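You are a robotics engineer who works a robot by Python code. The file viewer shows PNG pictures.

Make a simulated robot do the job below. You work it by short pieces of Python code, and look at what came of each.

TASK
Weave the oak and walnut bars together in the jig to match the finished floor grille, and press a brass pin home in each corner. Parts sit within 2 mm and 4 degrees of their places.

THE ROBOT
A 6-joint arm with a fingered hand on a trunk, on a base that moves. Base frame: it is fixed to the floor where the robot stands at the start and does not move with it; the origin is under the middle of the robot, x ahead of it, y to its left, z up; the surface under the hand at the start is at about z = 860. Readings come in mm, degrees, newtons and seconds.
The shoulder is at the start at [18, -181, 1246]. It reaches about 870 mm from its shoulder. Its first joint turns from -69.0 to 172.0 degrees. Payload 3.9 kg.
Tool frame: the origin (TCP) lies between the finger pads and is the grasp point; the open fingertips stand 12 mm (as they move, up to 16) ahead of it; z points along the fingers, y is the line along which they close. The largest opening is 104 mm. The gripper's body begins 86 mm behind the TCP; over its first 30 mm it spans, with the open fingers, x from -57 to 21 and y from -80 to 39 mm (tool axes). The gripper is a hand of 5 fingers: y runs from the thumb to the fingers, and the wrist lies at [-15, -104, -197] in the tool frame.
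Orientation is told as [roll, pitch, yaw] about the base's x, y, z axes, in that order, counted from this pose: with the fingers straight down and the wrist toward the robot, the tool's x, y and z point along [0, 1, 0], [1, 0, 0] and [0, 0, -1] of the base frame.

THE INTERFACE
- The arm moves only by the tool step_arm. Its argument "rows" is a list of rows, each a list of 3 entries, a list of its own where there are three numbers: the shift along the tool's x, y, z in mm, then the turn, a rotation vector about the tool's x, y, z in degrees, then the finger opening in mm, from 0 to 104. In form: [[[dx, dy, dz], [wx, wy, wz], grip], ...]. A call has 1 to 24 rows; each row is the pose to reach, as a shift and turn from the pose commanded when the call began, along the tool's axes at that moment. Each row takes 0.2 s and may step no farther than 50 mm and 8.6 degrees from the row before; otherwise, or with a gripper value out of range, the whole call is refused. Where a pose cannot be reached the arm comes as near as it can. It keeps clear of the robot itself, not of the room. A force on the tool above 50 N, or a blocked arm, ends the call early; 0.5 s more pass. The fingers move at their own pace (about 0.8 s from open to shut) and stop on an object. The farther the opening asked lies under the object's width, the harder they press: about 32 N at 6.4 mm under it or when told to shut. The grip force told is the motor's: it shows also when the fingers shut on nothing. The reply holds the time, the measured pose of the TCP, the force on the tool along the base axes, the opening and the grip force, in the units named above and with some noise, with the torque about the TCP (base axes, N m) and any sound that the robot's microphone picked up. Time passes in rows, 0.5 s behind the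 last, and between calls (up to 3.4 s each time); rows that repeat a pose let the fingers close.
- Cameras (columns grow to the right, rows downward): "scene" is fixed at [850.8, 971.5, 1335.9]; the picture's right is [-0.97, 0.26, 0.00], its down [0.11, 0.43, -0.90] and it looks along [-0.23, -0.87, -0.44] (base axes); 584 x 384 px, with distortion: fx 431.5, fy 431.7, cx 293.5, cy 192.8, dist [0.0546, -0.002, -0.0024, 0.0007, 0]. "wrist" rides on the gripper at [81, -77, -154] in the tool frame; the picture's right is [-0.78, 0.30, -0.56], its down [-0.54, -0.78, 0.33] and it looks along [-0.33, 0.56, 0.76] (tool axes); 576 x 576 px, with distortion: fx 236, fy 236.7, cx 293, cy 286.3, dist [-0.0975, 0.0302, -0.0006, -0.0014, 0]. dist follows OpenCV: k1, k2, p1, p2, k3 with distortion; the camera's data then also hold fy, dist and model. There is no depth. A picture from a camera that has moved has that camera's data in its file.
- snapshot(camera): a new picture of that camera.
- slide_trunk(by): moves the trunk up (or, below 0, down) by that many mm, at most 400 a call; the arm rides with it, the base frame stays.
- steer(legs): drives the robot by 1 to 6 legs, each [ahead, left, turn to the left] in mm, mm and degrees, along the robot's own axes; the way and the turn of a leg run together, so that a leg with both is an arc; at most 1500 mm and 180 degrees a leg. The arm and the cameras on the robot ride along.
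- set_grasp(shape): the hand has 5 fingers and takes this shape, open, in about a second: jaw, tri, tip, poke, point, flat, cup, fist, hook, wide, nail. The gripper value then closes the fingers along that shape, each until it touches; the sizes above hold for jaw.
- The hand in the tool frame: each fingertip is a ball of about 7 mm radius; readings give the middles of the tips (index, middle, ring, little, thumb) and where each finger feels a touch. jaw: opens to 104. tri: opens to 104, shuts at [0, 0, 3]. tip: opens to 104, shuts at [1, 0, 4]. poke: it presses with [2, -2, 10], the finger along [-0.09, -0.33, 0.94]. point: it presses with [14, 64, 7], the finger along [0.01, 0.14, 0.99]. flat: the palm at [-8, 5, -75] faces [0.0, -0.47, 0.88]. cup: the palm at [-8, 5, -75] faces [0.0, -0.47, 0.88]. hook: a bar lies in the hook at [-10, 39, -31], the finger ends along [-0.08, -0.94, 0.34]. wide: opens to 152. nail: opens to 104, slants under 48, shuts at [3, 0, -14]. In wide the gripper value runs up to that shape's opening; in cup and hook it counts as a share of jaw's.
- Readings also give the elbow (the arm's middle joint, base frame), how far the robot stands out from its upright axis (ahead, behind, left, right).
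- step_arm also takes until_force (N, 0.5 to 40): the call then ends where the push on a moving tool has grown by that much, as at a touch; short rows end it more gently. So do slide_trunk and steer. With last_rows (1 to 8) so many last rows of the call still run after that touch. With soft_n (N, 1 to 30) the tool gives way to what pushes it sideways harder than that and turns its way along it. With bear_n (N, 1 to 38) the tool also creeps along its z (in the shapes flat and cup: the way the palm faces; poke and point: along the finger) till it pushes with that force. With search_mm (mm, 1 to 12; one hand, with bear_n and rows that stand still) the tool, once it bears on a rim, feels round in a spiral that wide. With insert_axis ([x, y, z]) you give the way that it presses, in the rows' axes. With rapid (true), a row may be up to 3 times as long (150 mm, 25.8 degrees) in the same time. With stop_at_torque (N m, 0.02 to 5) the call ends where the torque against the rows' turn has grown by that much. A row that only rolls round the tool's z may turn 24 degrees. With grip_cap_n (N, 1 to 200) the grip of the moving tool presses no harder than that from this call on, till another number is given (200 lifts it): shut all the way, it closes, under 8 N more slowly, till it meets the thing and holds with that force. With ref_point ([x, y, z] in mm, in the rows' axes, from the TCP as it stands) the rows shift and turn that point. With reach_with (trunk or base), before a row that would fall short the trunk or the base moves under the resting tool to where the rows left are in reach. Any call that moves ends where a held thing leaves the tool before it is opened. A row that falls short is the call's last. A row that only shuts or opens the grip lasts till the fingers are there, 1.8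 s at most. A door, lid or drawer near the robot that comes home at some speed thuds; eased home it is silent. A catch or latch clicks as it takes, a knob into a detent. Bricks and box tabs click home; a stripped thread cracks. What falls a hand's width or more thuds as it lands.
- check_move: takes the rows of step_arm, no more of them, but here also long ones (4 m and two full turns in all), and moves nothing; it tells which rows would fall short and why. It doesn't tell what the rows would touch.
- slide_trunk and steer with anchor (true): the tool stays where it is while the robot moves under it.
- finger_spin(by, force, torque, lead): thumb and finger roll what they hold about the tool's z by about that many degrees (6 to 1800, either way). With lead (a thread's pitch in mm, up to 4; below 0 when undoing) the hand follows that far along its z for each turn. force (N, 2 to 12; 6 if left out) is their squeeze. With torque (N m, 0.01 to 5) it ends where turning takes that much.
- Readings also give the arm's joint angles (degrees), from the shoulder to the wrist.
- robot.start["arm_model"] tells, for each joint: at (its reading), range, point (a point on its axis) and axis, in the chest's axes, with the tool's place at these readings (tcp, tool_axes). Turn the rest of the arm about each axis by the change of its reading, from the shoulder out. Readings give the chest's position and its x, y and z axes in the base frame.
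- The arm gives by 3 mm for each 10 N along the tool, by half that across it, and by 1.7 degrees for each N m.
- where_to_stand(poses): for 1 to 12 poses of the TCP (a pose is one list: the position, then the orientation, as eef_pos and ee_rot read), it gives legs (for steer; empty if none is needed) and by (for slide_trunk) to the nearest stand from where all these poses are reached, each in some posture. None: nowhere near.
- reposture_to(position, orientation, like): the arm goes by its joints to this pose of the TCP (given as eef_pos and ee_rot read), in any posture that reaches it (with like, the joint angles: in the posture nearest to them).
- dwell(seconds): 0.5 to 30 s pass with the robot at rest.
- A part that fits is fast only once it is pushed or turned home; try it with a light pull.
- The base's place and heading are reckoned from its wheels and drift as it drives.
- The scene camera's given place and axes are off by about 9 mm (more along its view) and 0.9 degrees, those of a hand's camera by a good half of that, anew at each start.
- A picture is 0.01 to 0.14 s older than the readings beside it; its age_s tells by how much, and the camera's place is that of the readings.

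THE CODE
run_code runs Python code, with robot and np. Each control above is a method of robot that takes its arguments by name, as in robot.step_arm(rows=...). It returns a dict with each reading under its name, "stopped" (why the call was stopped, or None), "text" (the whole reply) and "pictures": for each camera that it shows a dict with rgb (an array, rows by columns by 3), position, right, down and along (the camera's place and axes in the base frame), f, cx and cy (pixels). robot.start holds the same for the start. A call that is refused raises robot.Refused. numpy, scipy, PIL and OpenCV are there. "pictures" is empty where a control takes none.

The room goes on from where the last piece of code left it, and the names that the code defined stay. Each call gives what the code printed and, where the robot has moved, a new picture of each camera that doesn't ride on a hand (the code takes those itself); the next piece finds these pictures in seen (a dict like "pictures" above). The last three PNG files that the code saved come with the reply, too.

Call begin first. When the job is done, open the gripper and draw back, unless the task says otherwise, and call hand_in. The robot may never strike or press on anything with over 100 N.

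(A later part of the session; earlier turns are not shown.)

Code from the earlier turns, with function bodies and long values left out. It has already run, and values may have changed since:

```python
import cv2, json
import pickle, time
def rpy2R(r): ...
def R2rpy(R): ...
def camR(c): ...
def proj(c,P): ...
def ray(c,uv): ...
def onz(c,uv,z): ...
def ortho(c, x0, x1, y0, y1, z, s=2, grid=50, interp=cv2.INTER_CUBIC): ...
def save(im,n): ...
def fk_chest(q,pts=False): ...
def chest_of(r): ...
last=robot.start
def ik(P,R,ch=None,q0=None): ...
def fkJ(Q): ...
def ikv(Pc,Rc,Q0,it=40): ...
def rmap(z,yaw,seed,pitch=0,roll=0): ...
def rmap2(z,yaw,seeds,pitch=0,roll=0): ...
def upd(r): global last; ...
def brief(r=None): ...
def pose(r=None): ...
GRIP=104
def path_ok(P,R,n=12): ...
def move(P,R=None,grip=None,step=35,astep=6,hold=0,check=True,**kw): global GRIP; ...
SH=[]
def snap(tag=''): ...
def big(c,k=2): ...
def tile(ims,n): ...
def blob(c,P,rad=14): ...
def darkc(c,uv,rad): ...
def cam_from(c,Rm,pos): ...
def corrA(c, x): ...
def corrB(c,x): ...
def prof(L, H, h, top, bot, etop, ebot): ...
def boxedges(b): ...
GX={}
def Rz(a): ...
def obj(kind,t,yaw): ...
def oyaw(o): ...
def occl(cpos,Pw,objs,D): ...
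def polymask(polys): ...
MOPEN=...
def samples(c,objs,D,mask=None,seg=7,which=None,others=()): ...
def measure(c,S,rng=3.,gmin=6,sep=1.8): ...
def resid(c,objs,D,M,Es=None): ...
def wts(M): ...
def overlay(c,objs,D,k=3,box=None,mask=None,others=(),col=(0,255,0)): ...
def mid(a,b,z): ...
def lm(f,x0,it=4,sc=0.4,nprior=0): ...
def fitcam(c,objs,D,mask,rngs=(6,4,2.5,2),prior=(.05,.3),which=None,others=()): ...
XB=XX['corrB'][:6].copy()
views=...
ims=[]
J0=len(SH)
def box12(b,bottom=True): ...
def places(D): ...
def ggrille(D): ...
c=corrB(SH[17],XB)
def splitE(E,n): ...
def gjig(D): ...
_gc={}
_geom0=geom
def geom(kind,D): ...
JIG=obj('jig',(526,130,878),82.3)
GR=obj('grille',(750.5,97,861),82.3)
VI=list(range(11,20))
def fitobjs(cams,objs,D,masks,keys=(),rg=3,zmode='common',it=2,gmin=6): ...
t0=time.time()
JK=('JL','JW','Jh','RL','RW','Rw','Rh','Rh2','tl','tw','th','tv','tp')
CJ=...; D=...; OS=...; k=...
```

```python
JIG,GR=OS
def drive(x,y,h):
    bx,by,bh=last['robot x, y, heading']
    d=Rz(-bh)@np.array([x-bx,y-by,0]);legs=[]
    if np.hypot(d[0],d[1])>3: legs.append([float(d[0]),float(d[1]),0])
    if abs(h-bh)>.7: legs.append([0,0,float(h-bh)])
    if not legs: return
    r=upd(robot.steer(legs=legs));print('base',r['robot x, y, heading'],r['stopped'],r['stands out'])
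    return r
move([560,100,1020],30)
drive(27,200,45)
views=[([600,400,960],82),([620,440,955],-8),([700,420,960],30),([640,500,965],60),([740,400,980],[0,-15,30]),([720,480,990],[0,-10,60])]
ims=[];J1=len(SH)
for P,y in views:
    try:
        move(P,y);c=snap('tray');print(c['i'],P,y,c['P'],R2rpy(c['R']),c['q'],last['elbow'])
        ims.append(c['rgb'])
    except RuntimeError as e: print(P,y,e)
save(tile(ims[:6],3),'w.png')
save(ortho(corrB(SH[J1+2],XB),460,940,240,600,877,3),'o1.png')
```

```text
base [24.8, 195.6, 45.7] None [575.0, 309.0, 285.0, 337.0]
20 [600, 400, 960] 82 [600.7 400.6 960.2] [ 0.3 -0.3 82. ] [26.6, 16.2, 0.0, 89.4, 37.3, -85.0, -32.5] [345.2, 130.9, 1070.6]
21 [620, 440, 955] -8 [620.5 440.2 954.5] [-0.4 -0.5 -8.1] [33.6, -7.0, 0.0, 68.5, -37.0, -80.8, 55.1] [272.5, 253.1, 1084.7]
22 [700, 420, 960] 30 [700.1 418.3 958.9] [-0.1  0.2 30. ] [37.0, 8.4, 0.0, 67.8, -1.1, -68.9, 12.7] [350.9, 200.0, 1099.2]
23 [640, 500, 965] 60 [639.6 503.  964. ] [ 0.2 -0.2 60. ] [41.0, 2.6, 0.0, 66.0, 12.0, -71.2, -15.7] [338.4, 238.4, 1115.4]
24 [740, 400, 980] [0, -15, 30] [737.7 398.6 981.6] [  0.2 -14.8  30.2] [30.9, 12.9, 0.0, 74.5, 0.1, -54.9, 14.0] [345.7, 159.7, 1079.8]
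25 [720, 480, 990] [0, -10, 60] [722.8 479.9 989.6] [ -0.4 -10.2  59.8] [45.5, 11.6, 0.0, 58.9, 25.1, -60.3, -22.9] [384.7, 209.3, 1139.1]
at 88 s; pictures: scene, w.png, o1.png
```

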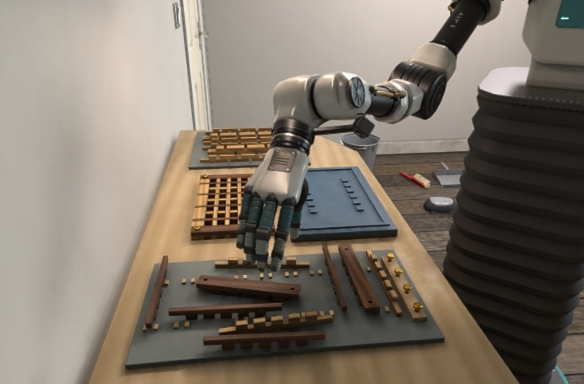

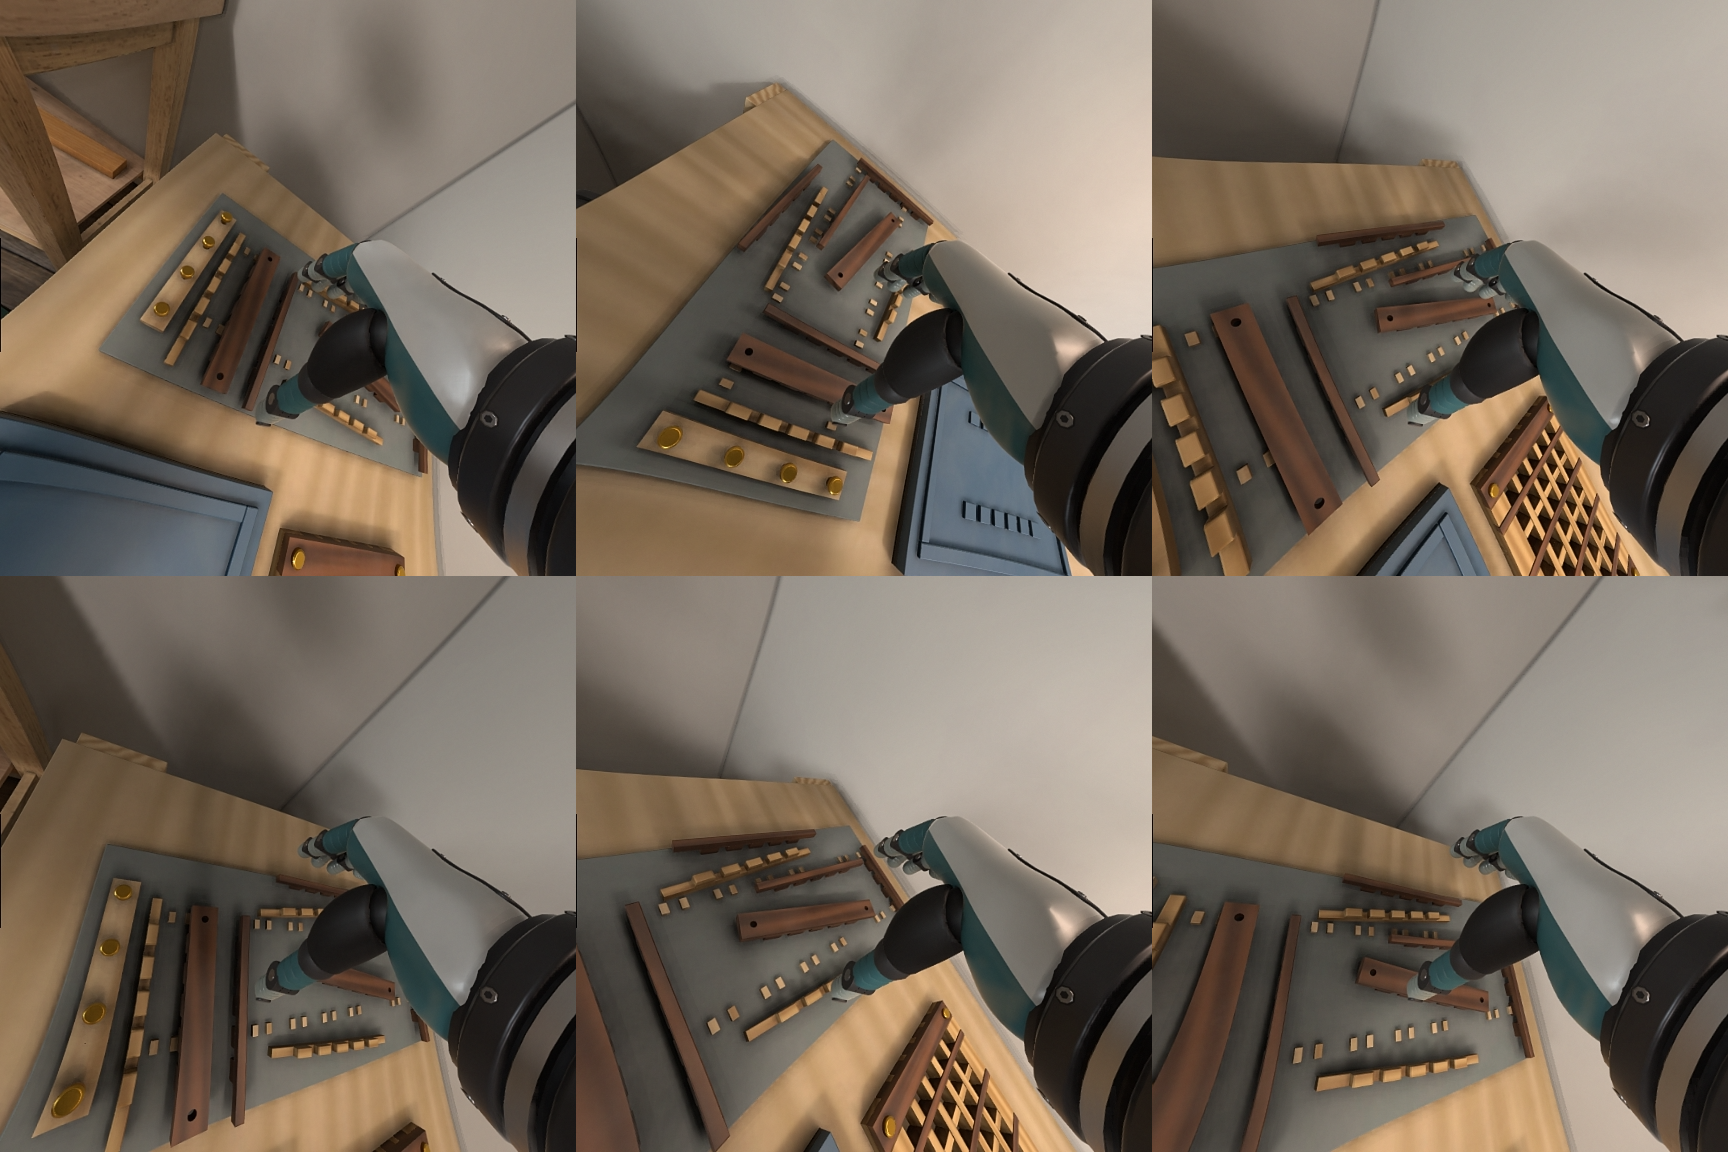

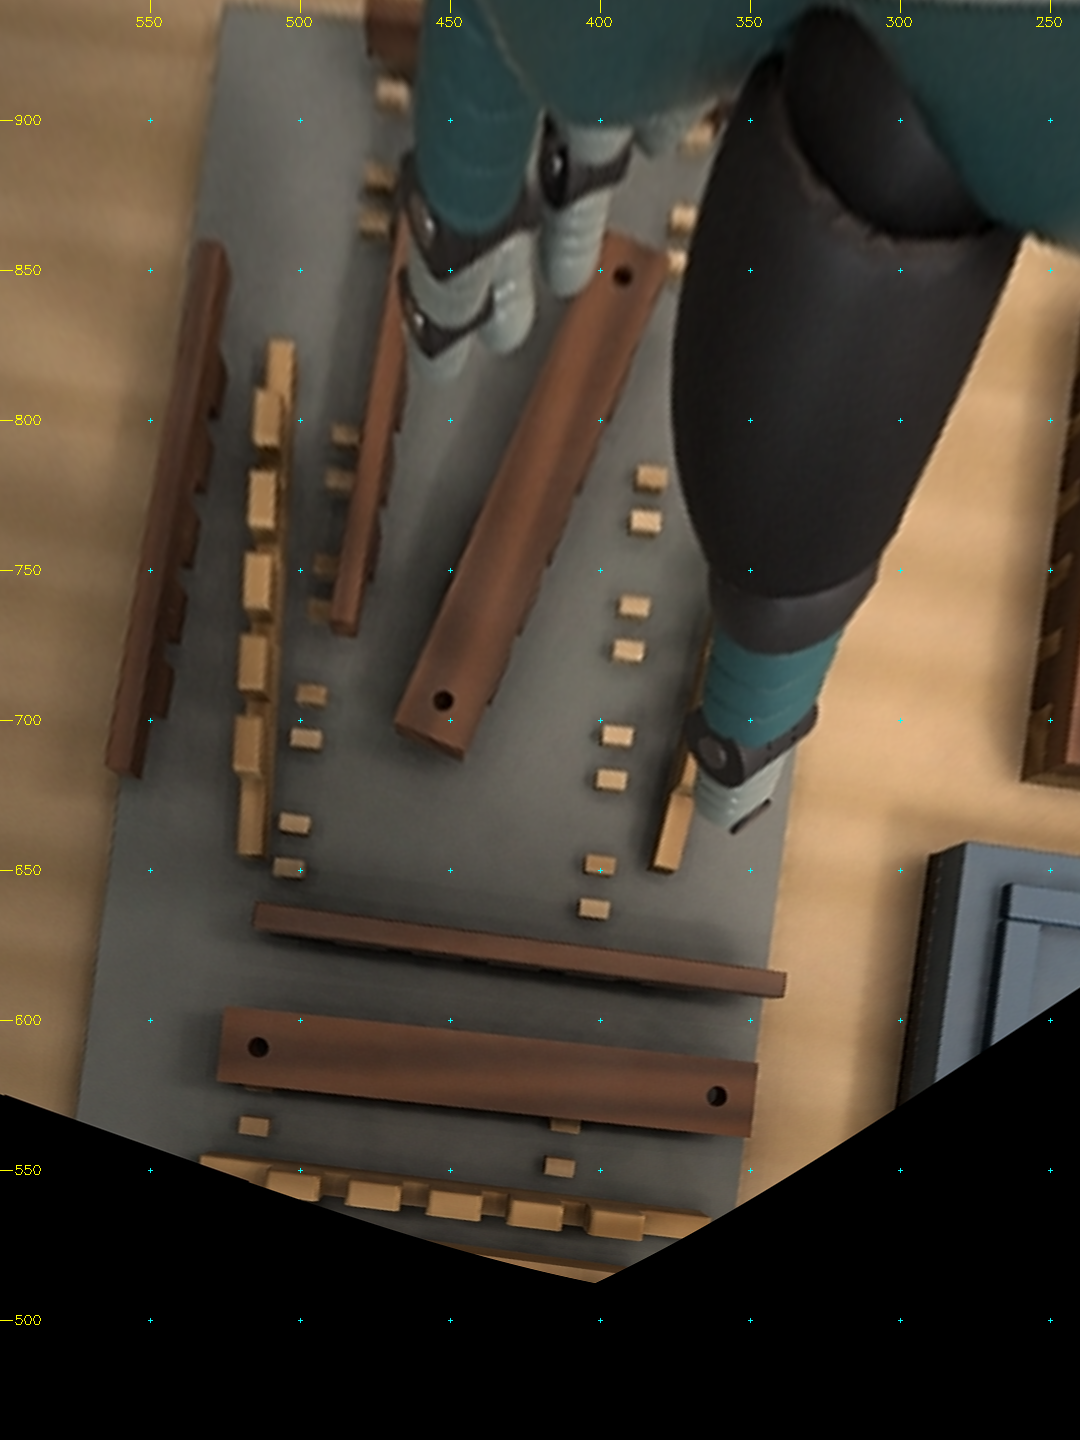

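```python
save(np.hstack([ortho(corrB(SH[i],XB),460,960,280,600,886,2.2) for i in (21,24)]),'o1.png')
save(np.hstack([ortho(corrB(SH[i],XB),460,960,280,600,886,2.2) for i in (23,25)]),'o2.png')
```

```text
at 88 s; pictures: o1.png, o2.png
```

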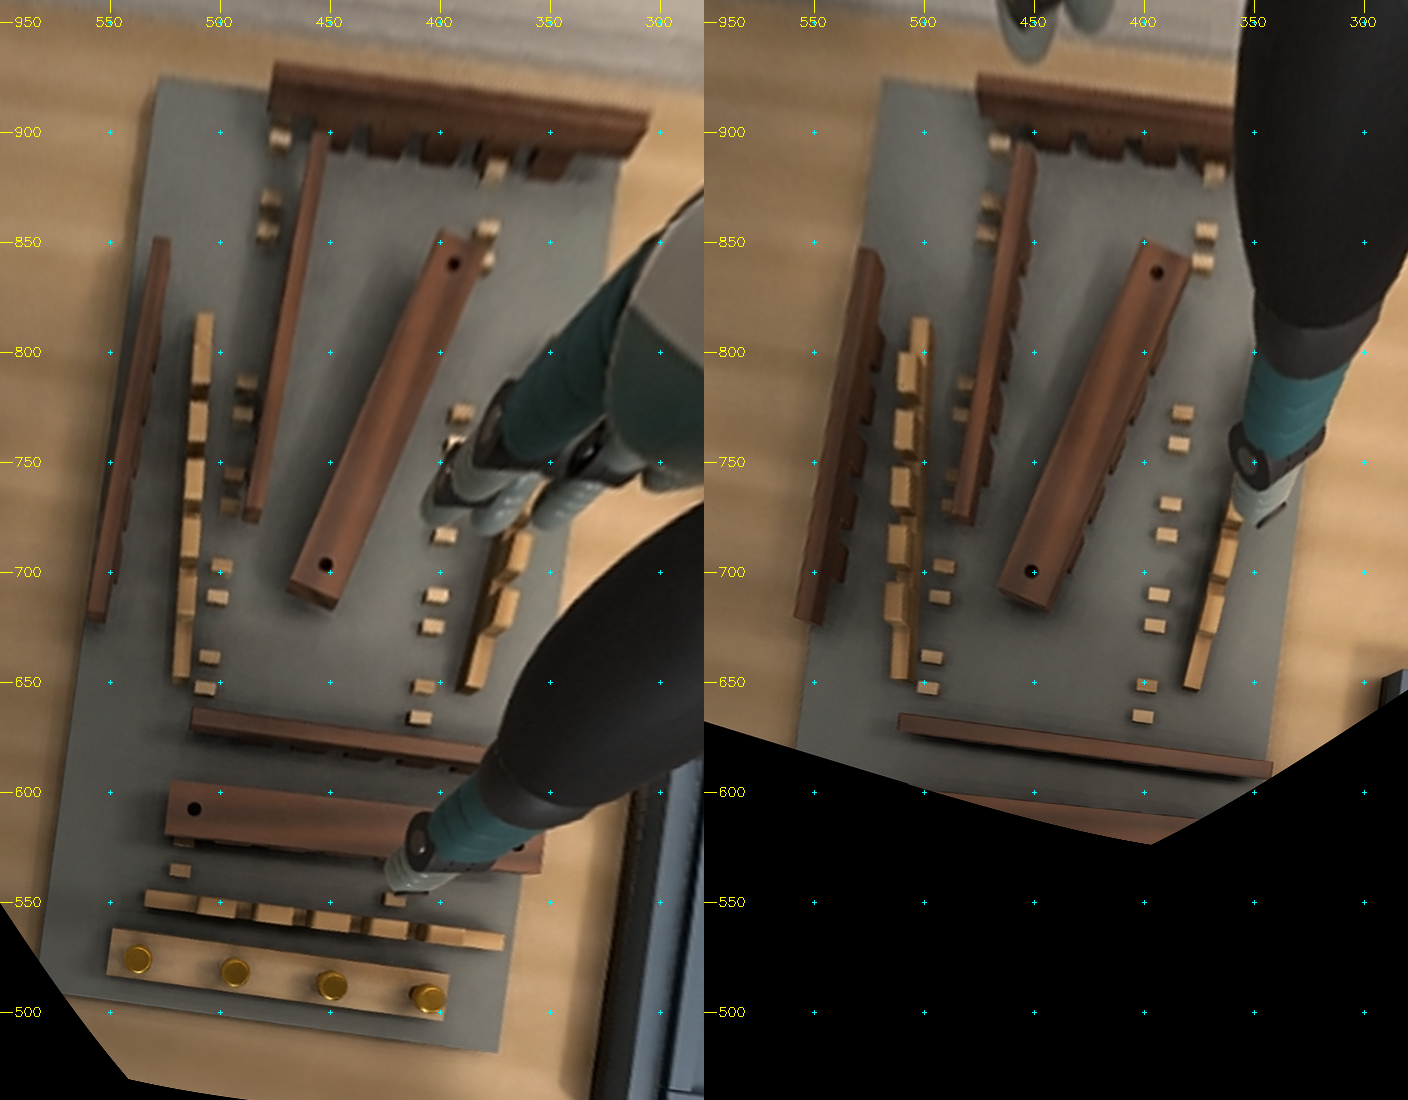

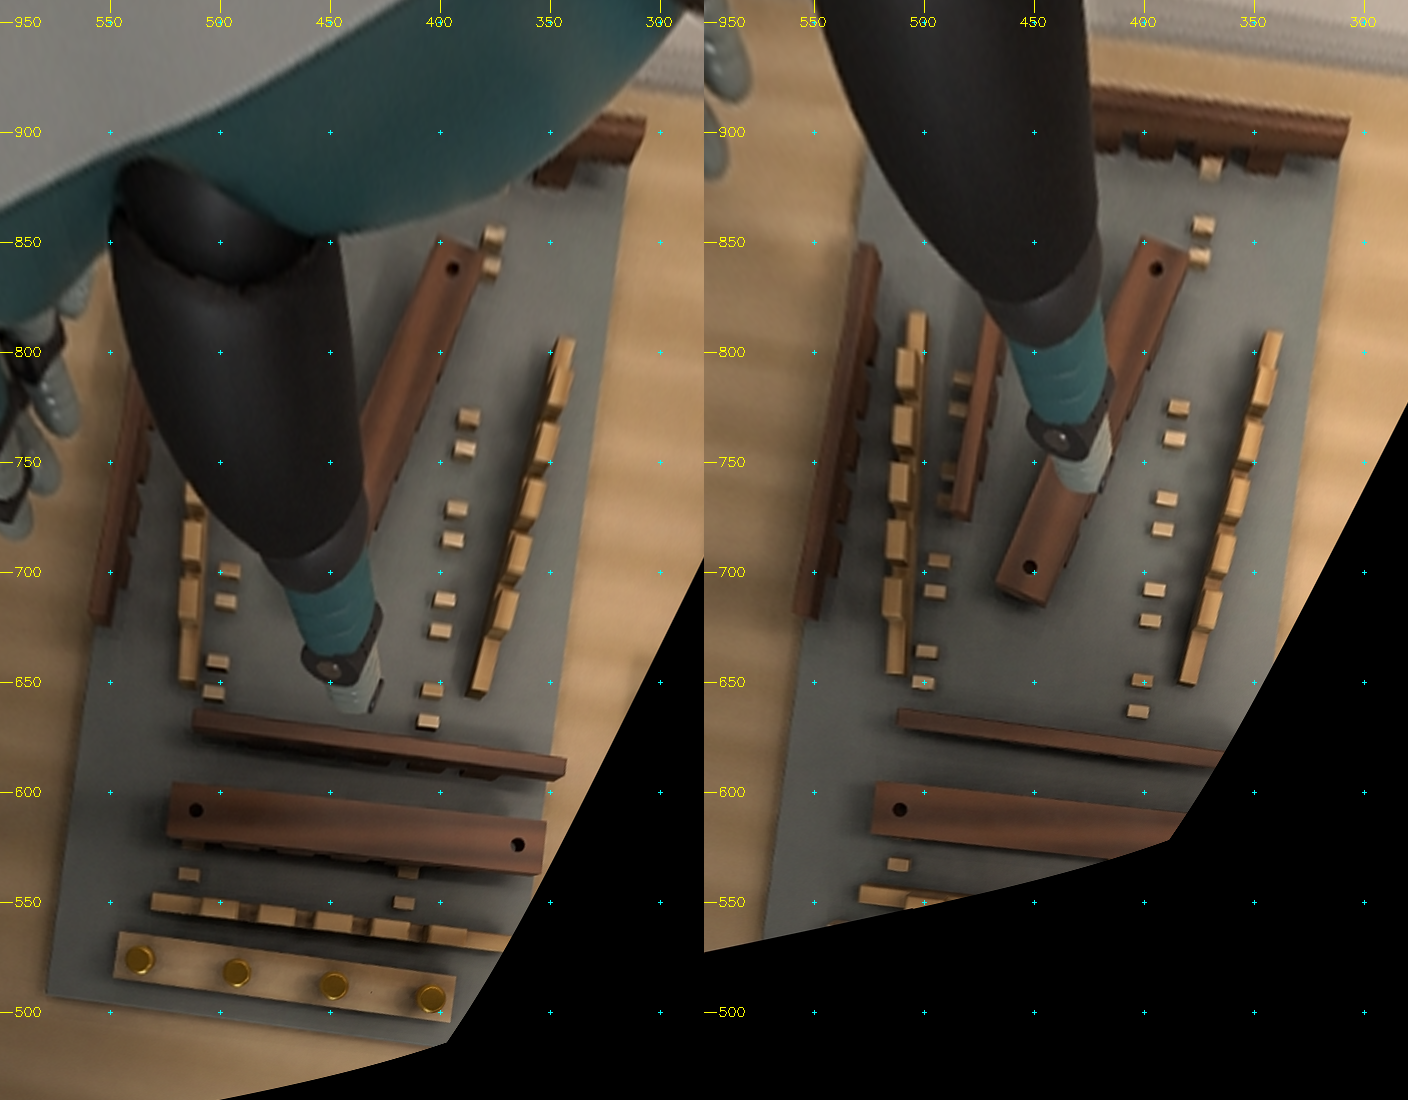

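```python
t0=time.time()
TB=dict(Oa=obj('On',(542,449,867),83.5),Wwa=obj('Ww',(584,437.5,867),83.8),Wna=obj('Wn',(623,427,867),82),Ob=obj('On',(739.5,511.5,867),-3),Wnb=obj('Wn',(765,541,867),-10.3),Wnc=obj('Wn',(811,469.5,867),-9.8),Wwb=obj('Ww',(770,423,867),-23),Oc=obj('On',(733,359,867),-14),Wnd=obj('Wn',(913,390,867),83))
VT=list(range(20,26));CT=[corrB(SH[i],XB) for i in VT];os_=list(TB.values())
for rg in (4,3):
    os_,_,e=fitobjs(CT,os_,D,[MOPEN]*6,(),rg);print(e,os_[0]['t'])
for k in range(3):
    res=[fitcam(c,os_,D,MOPEN,(3,2)) for c in CT];CT=[r[0] for r in res];print([(round(float(r[2]),2),r[3]) for r in res])
    os_,D2,e=fitobjs(CT,os_,D,[MOPEN]*6,('S','q','n','e','H','bn','bw'),2.);print(e,{k:round(float(D2[k]),2) for k in('S','q','n','e','H','bn','bw')})
for n,o in zip(TB,os_): print(n,o['t'],oyaw(o))
for i in (0,1,2,4):
    r_=fitcam(CT[i],[JIG,GR],D,MOPEN,(8,6,4,3,2),prior=(.05,2));print(i,r_[0]['position']-CT[i]['position'],r_[1:])
print(time.time()-t0)
save(overlay(CT[1],os_,D,4,(40,140,380,500),MOPEN),'w.png')
save(overlay(CT[5],os_,D,4,(0,270,400,576),MOPEN),'o1.png')
```

```text
0.42691462573207684 [540.92 448.36 867.52]
0.4044529262335531 [540.67 448.38 868.04]
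[(0.13, 174), (0.18, 397), (0.22, 469), (0.16, 329), (0.21, 421), (0.24, 459)]
0.1403053254330428 {'S': 170.55, 'q': 26.02, 'n': 9.12, 'e': 24.74, 'H': 18.85, 'bn': 7.95, 'bw': 24.18}
[(0.12, 176), (0.13, 408), (0.16, 465), (0.13, 330), (0.15, 434), (0.17, 455)]
0.12182018087211467 {'S': 170.44, 'q': 26.01, 'n': 9.11, 'e': 24.69, 'H': 18.8, 'bn': 7.93, 'bw': 24.16}
[(0.12, 174), (0.11, 407), (0.15, 466), (0.13, 330), (0.13, 434), (0.14, 452)]
0.11472944267414922 {'S': 170.37, 'q': 25.99, 'n': 9.08, 'e': 24.69, 'H': 18.8, 'bn': 7.93, 'bw': 24.17}
Oa [540.84 448.78 868.36] 82.93514185935742
Wwa [583.57 438.18 868.36] 83.78500019505223
Wna [622.36 427.54 868.36] 82.21193702624441
Ob [740.13 511.11 868.36] -3.6369555769309083
Wnb [764.53 540.87 868.36] -10.314926107456044
Wnc [811.18 469.12 868.36] -10.228477604363295
Wwb [769.02 423.42 868.36] -22.978014323615128
Oc [733.24 357.76 868.36] -13.906320439465043
Wnd [912.37 391.59 868.36] 82.13826970243561
0 [ 1.2  -1.32  0.36] (array([ 0.95,  1.48, -0.47, -0.29,  0.1 , -0.19]), np.float64(0.10613598114926076), 232)
1 [-1.43 -1.16 -3.98] (array([-1.5 ,  3.08,  2.74, -0.02, -0.45,  0.3 ]), np.float64(0.15844295792889315), 126)
2 [-0.32 -0.38 -1.47] (array([-0.8 ,  0.97,  0.92,  0.08, -0.33,  0.21]), np.float64(0.1239286261485079), 416)
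4 [ 0.6  -1.78 -1.89] (array([ 0.25,  2.22,  1.44, -0.06,  0.03, -0.2 ]), np.float64(0.12780693693960557), 297)
6.944864988327026
at 88 s; pictures: w.png, o1.png
```

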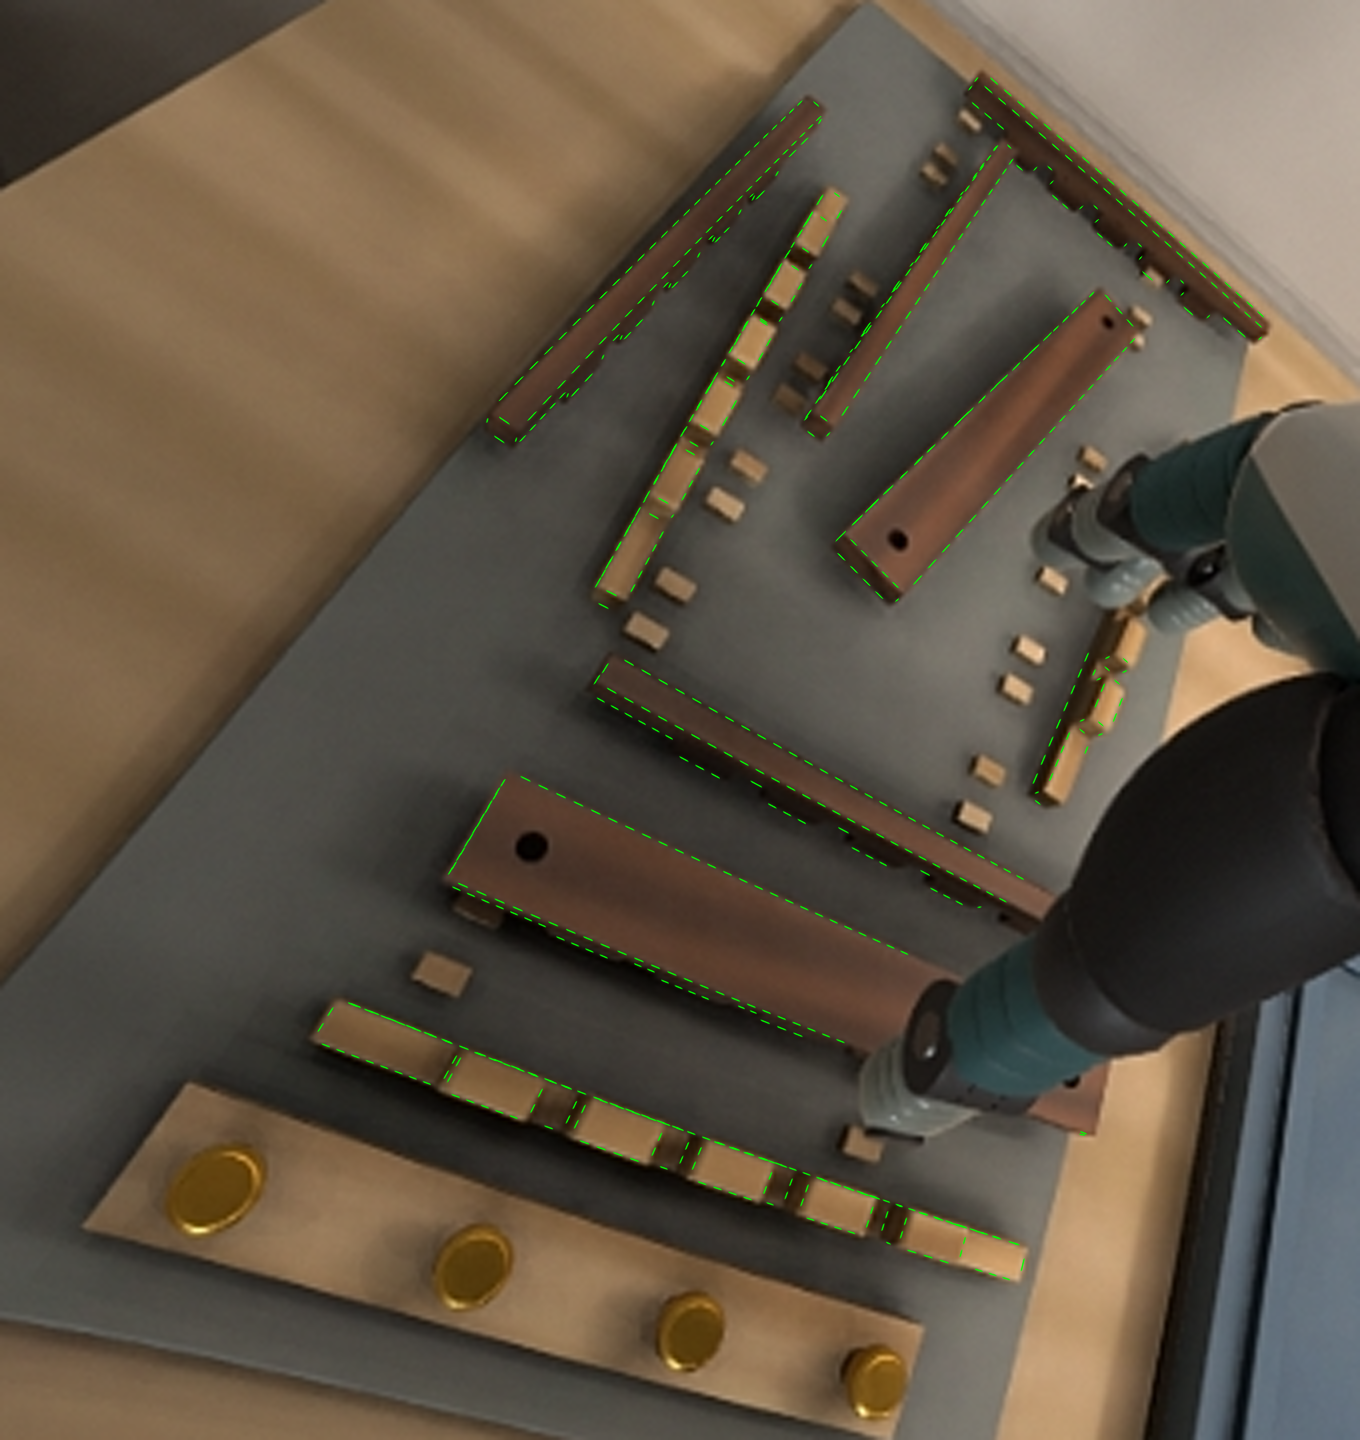

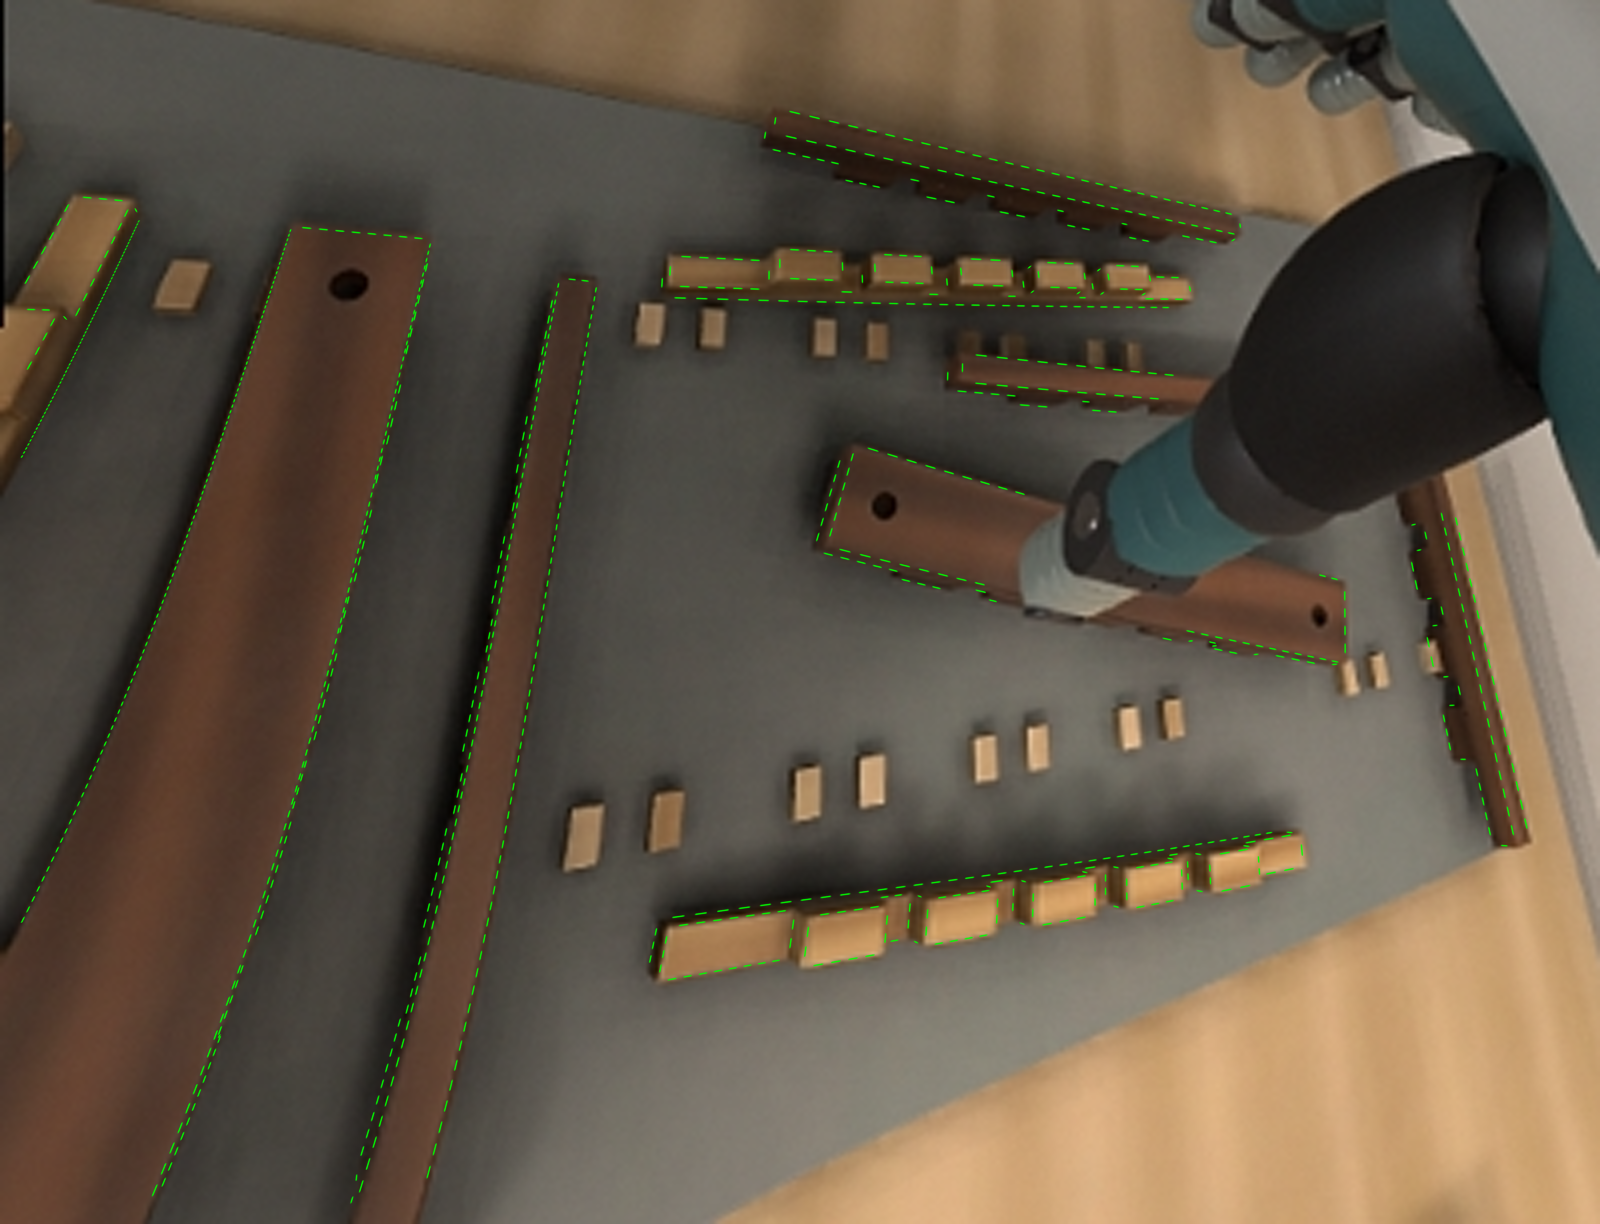

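```python
TB=dict(zip(TB,os_))
for k in D:
    if k!='hd': D[k]=float(D[k]*1.003)
D.update(p=30.,q=26.,S=170.,tp=30.)
def setgrip(w,n=1,**kw):
    global GRIP
    GRIP=w
    return upd(robot.step_arm(rows=[[[0,0,0],[0,0,0],w]]*n,**kw))
move([640,380,990],40)
ims=[];HS={}
for shp in ('jaw','tri','tip'):
    upd(robot.set_grasp(shape=shp))
    for w in (44,34,24,16,8,0):
        r=setgrip(w,2);print(shp,w,r['grip_width'],r['finger_force'],r['fingertips'])
        if w in (24,8):
            c=robot.snapshot(camera='wrist')['pictures']['wrist'];HS[shp,w]=c;ims.append(cv2.resize(c['rgb'][220:440,200:420],None,fx=2.5,fy=2.5,interpolation=cv2.INTER_CUBIC))
    setgrip(40)
save(tile(ims[0::2]+ims[1::2],3),'w.png')
```

```text
jaw 44 44.1 0.0 [[5.3, 27.5, 3.9], [-11.5, 29.3, 4.3], [-27.4, 29.8, -0.4], [-42.8, 31.7, -12.3], [0.2, -29.2, 1.7]]
jaw 34 33.1 0.1 [[6.2, 24.1, 3.5], [-10.7, 23.8, 3.3], [-27.0, 25.5, 0.2], [-43.5, 27.1, -11.5], [-0.2, -24.0, 3.4]]
jaw 24 23.4 0.1 [[5.9, 17.9, 4.8], [-10.7, 18.8, 3.7], [-26.4, 19.9, 0.0], [-43.0, 21.5, -11.7], [0.4, -18.2, 2.8]]
jaw 16 15.0 0.1 [[5.9, 15.2, 3.8], [-10.7, 15.0, 4.0], [-27.0, 14.7, 0.2], [-43.1, 16.5, -11.9], [0.5, -16.3, 2.7]]
jaw 8 9.4 0.1 [[6.1, 10.0, 3.3], [-10.9, 10.5, 2.5], [-27.5, 11.2, 0.5], [-43.7, 12.5, -12.3], [0.0, -9.0, 2.0]]
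jaw 0 0.0 32.0 [[7.3, 4.8, 4.3], [-9.9, 4.0, 3.4], [-27.4, 3.7, 0.2], [-42.9, 5.5, -11.6], [-0.7, 1.9, 0.2]]
tri 44 43.4 0.0 [[8.8, 29.2, 3.7], [-8.8, 29.6, 3.9], [-25.3, -7.5, -56.2], [-35.4, -8.7, -61.1], [0.0, -29.8, 3.2]]
tri 34 30.6 0.0 [[7.8, 23.8, 4.4], [-9.0, 24.6, 4.1], [-25.5, -6.7, -54.7], [-35.8, -8.8, -61.6], [-0.2, -23.5, 3.4]]
tri 24 22.5 0.2 [[7.8, 18.4, 3.3], [-8.8, 19.1, 3.7], [-24.7, -6.6, -55.6], [-35.8, -8.8, -61.6], [-0.8, -18.7, 3.4]]
tri 16 15.0 0.0 [[9.5, 13.9, 3.9], [-8.8, 14.1, 4.1], [-24.9, -7.5, -54.7], [-37.2, -8.4, -61.9], [-0.2, -16.0, 3.1]]
tri 8 6.4 0.1 [[7.4, 11.6, 3.5], [-8.8, 11.0, 3.7], [-24.8, -7.1, -56.3], [-36.5, -8.1, -62.5], [0.4, -11.8, 3.1]]
tri 0 0.0 32.0 [[8.3, 4.1, 3.8], [-9.3, 2.8, 2.7], [-25.3, -7.4, -59.6], [-36.0, -7.5, -65.8], [-0.4, 1.8, -0.5]]
tip 44 42.0 0.0 [[0.2, 28.3, 3.9], [-9.2, -3.6, -46.8], [-25.2, -7.2, -54.9], [-36.0, -7.4, -62.2], [0.4, -29.0, 3.3]]
tip 34 30.7 0.1 [[-0.2, 23.3, 4.2], [-9.2, -3.6, -46.8], [-25.2, -7.2, -54.9], [-35.7, -8.2, -61.0], [-0.1, -24.3, 3.0]]
tip 24 23.0 0.2 [[0.2, 17.9, 3.9], [-9.2, -3.6, -46.8], [-25.2, -7.2, -54.9], [-37.3, -8.1, -61.8], [-0.2, -18.8, 2.3]]
tip 16 13.5 0.1 [[1.7, 12.8, 3.1], [-9.2, -3.6, -46.8], [-25.2, -7.4, -55.1], [-37.3, -8.1, -61.8], [0.0, -13.8, 3.3]]
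tip 8 7.4 0.0 [[0.2, 10.1, 3.9], [-9.2, -3.6, -46.8], [-25.3, -7.6, -55.1], [-37.2, -8.8, -61.2], [-0.1, -11.0, 2.1]]
tip 0 0.2 31.8 [[1.8, 4.5, 3.9], [-8.8, -4.1, -50.8], [-24.9, -6.7, -59.1], [-36.0, -7.8, -65.8], [-4.4, -0.7, 1.6]]
at 117 s; pictures: scene, w.png
```

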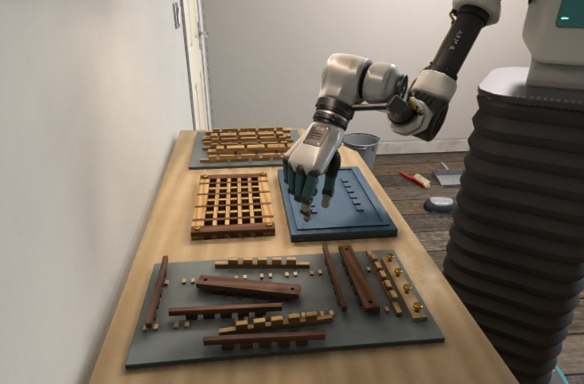

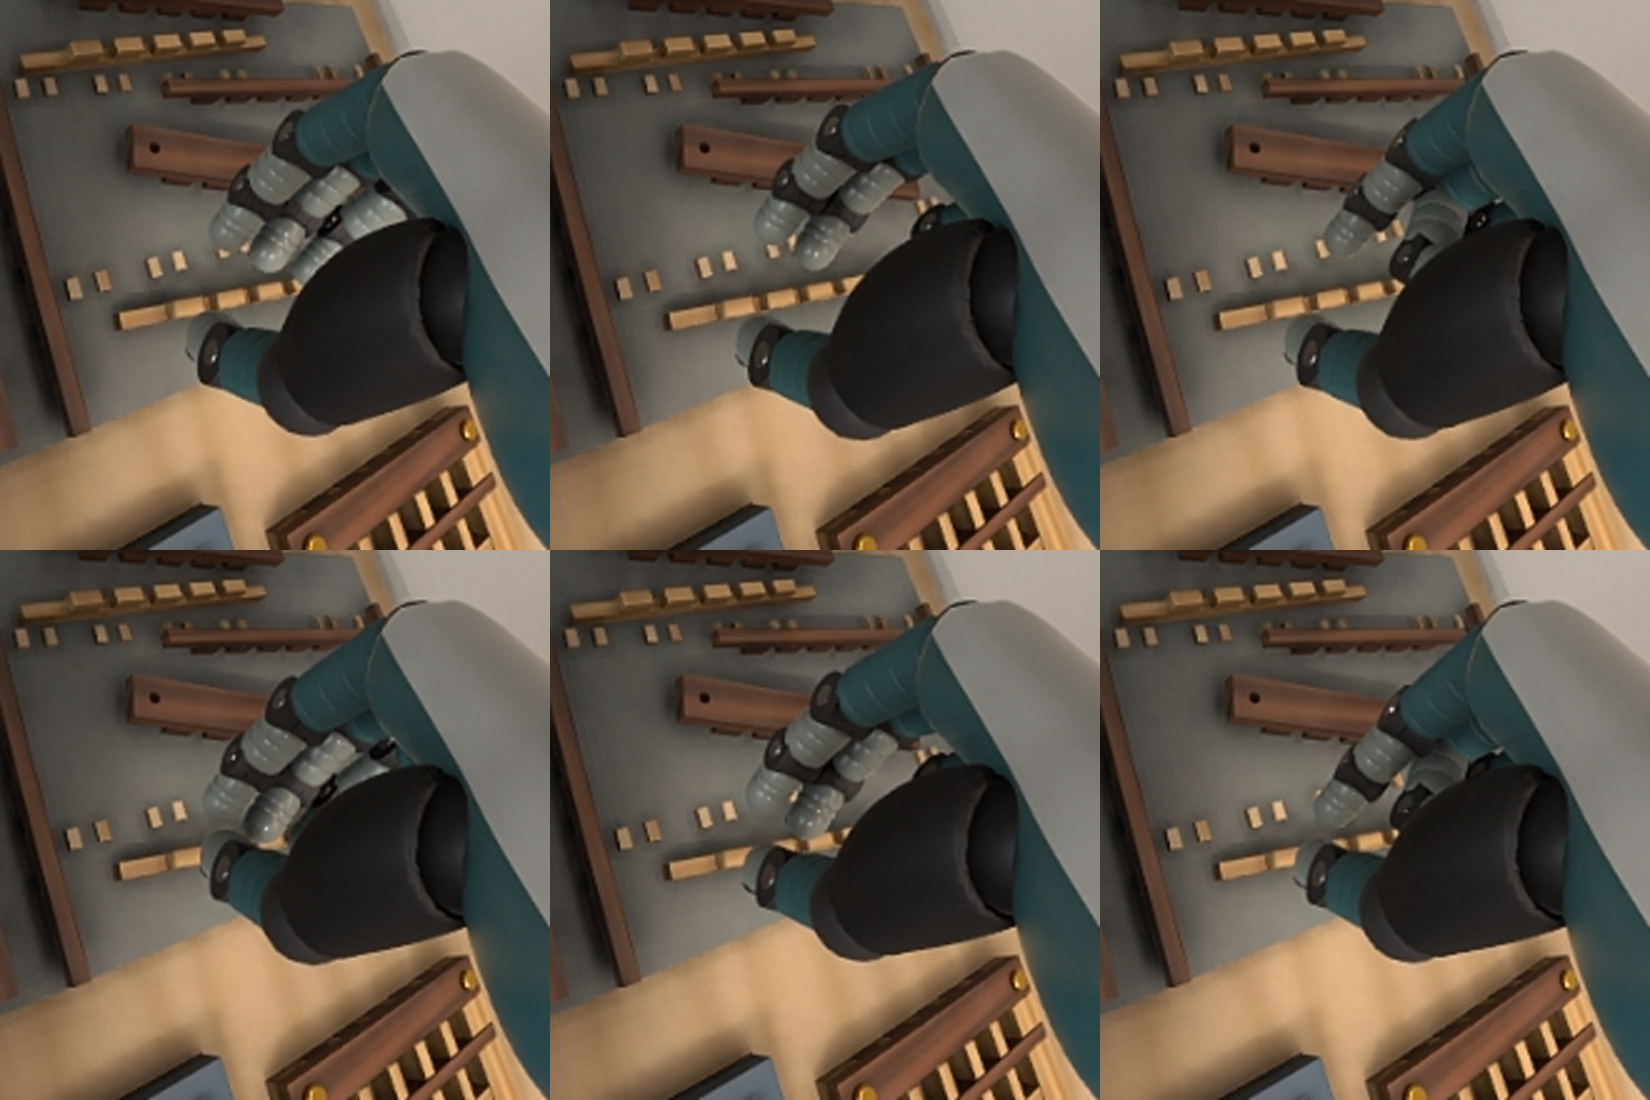

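```python
MTRI=polymask([[(370,236),(352,242),(335,253),(310,260),(290,283),(277,303),(274,330),(269,350),(271,371),(285,382),(305,390),(315,401),(335,401),(378,380),(393,425),(438,462),(453,510),(498,576),(576,576),(576,330),(530,328),(435,266),(385,233)]])
MASK=MTRI
_c=corrB(dict(SH[0],P=np.zeros(3),R=np.eye(3)),XB);MT=_c['position'].copy();MR=camR(_c).T.copy()   # camera in tool frame
print(MT)
G=[np.eye(3),np.zeros(3)]      # reported -> map
def tomap(P,R): return G[0]@P+G[1],G[0]@R
def torep(P,R): return G[0].T@(np.array(P,float)-G[1]),G[0].T@R
def cam_at(c,P,R): return cam_from(c,(R@MR).T,P+R@MT)
def tool_of(c):
    R=camR(c).T@MR.T;return c['position']-R@MT,R
def here(): return tomap(*pose())
def goto(P,R,**kw):
    if np.shape(R)==(): R=rpy2R([0,0,R])
    elif np.shape(R)==(3,): R=rpy2R(R)
    return move(*torep(P,R),**kw)
def look(objs,rngs=(5,3,2),mask=None,others=(),prior=(.05,.5),tag='',quiet=False):
    c=snap(tag);c0=cam_at(c,*tomap(c['P'],c['R']))
    cm,x,e,n=fitcam(c0,objs,D,MASK if mask is None else mask,rngs,prior,others=others)
    P,R=tool_of(cm);P0,R0_=tool_of(c0)
    G[0]=R@c['R'].T;G[1]=P-G[0]@c['P'];c['fit']=(camR(cm),cm['position'])
    if not quiet: print('look',c['i'],'tool',P,R2rpy(R),'shift',P-P0,'res %.2f n %d'%(e,n))
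    return cm
def flatG():
    P,R=pose();Pm=G[0]@P+G[1];a=np.degrees(np.arctan2(G[0][1,0],G[0][0,0]));G[0]=Rz(a);G[1]=Pm-G[0]@P
OS,D2,e=fitobjs(CJ,[JIG,GR],D,[MOPEN]*9,(),2.5,'free')
for k in range(2):
    CJ=[fitcam(c,OS,D,MOPEN,(2,))[0] for c in CJ];OS,_,e=fitobjs(CJ,OS,D,[MOPEN]*9,(),2,'free')
JIG,GR=OS;print(e,JIG['t'],oyaw(JIG),GR['t'])
upd(robot.set_grasp(shape='tri'));setgrip(16)
goto([545,225,930],30)
cm=look([JIG,GR]);save(overlay(cm,[JIG,GR],D,2,None,MASK),'w.png')
goto([545,225,897],30);cm=look([JIG,GR])
P,R=here()
r=move(pose()[0]+[0,0,-12],None,step=1,until_force=2);print(r['text']);print(here()[0])
cm=look([JIG,GR]);print(last['text'])
move(pose()[0]+[0,0,40],None)
```

```text
[  78.84  -75.63 -153.55]
0.12706485916597754 [527.9  130.43 878.54] 82.31167186232696 [750.79  96.27 859.22]
look 26 tool [541.96 225.26 931.73] [ 0.   -0.14 29.83] shift [ 0.16  0.76 -0.77] res 0.13 n 305
look 27 tool [547.54 224.93 894.33] [ 0.06  0.01 29.84] shift [ 0.13 -0.64 -1.19] res 0.16 n 305
STOP stopped in row 11: the force on the tool changed by as much as was asked; the commanded pose now lies on the row's line, as far along as the tool got
time_s: 126.4
eef_pos: [547.9, 227.0, 891.7]
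ee_rot: [0.1, -0.3, 29.9]
force: [0.5, -0.7, 0.5]
moment: [0.0, 0.05, 0.0]
grip_width: 17.3
finger_force: 0.0
shape: tri
fingertips: [[8.9, 15.0, 3.7], [-9.1, 15.2, 4.9], [-24.9, -6.8, -54.4], [-35.8, -8.4, -61.7], [0.2, -15.6, 3.1]]
touch: [-, -, -, -, [4.0, -19.2, 12.0]]
joint angles: [-12.1, 24.7, 0.0, 114.9, 7.8, -67.2, 27.9]
elbow: [237.7, -39.5, 1047.5]
joints allow a turn about the tool's z of: [100.0, -120.0]
trunk travel left (down, up): [-446.0, 11.0]
robot x, y, heading: [24.8, 195.7, 45.7]
stands out: [440.0, 309.0, 285.0, 419.0]
chest position: [6.1, 173.2, 1343.2]
chest axes: [[0.7002, 0.7139, -0.0003], [-0.7139, 0.7002, 0.0029], [0.0023, -0.0018, 1.0]]
stopped in row 11: the force on the tool changed by as much as was asked; the commanded pose now lies on the row's line, as far along as the tool got
[548.12 227.01 889.72]
look 28 tool [548.06 227.48 890.9 ] [ 0.07  0.07 29.85] shift [-0.66  0.37  1.59] res 0.17 n 294
time_s: 126.9
eef_pos: [548.5, 227.1, 891.3]
ee_rot: [0.1, -0.3, 29.9]
force: [0.3, -0.3, 2.0]
mean force: [-0.14, -0.19, 1.79]
moment: [0.0, 0.04, 0.01]
grip_width: 14.3
finger_force: 0.0
shape: tri
fingertips: [[8.9, 15.0, 3.7], [-9.1, 15.2, 4.9], [-24.9, -6.8, -54.4], [-35.8, -8.4, -61.7], [-0.2, -16.0, 4.0]]
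touch: [-, -, -, -, [4.5, -19.2, 13.0]]
joint angles: [-12.1, 24.8, 0.0, 115.0, 7.8, -67.2, 27.9]
elbow: [237.7, -39.5, 1047.5]
trunk travel left (down, up): [-446.0, 11.0]
robot x, y, heading: [24.8, 195.7, 45.7]
stands out: [440.0, 309.0, 285.0, 419.0]
chest position: [5.8, 173.2, 1343.3]
chest axes: [[0.7002, 0.7139, -0.0001], [-0.7139, 0.7002, 0.0028], [0.0021, -0.0018, 1.0]]
at 128 s; pictures: scene, w.png
```

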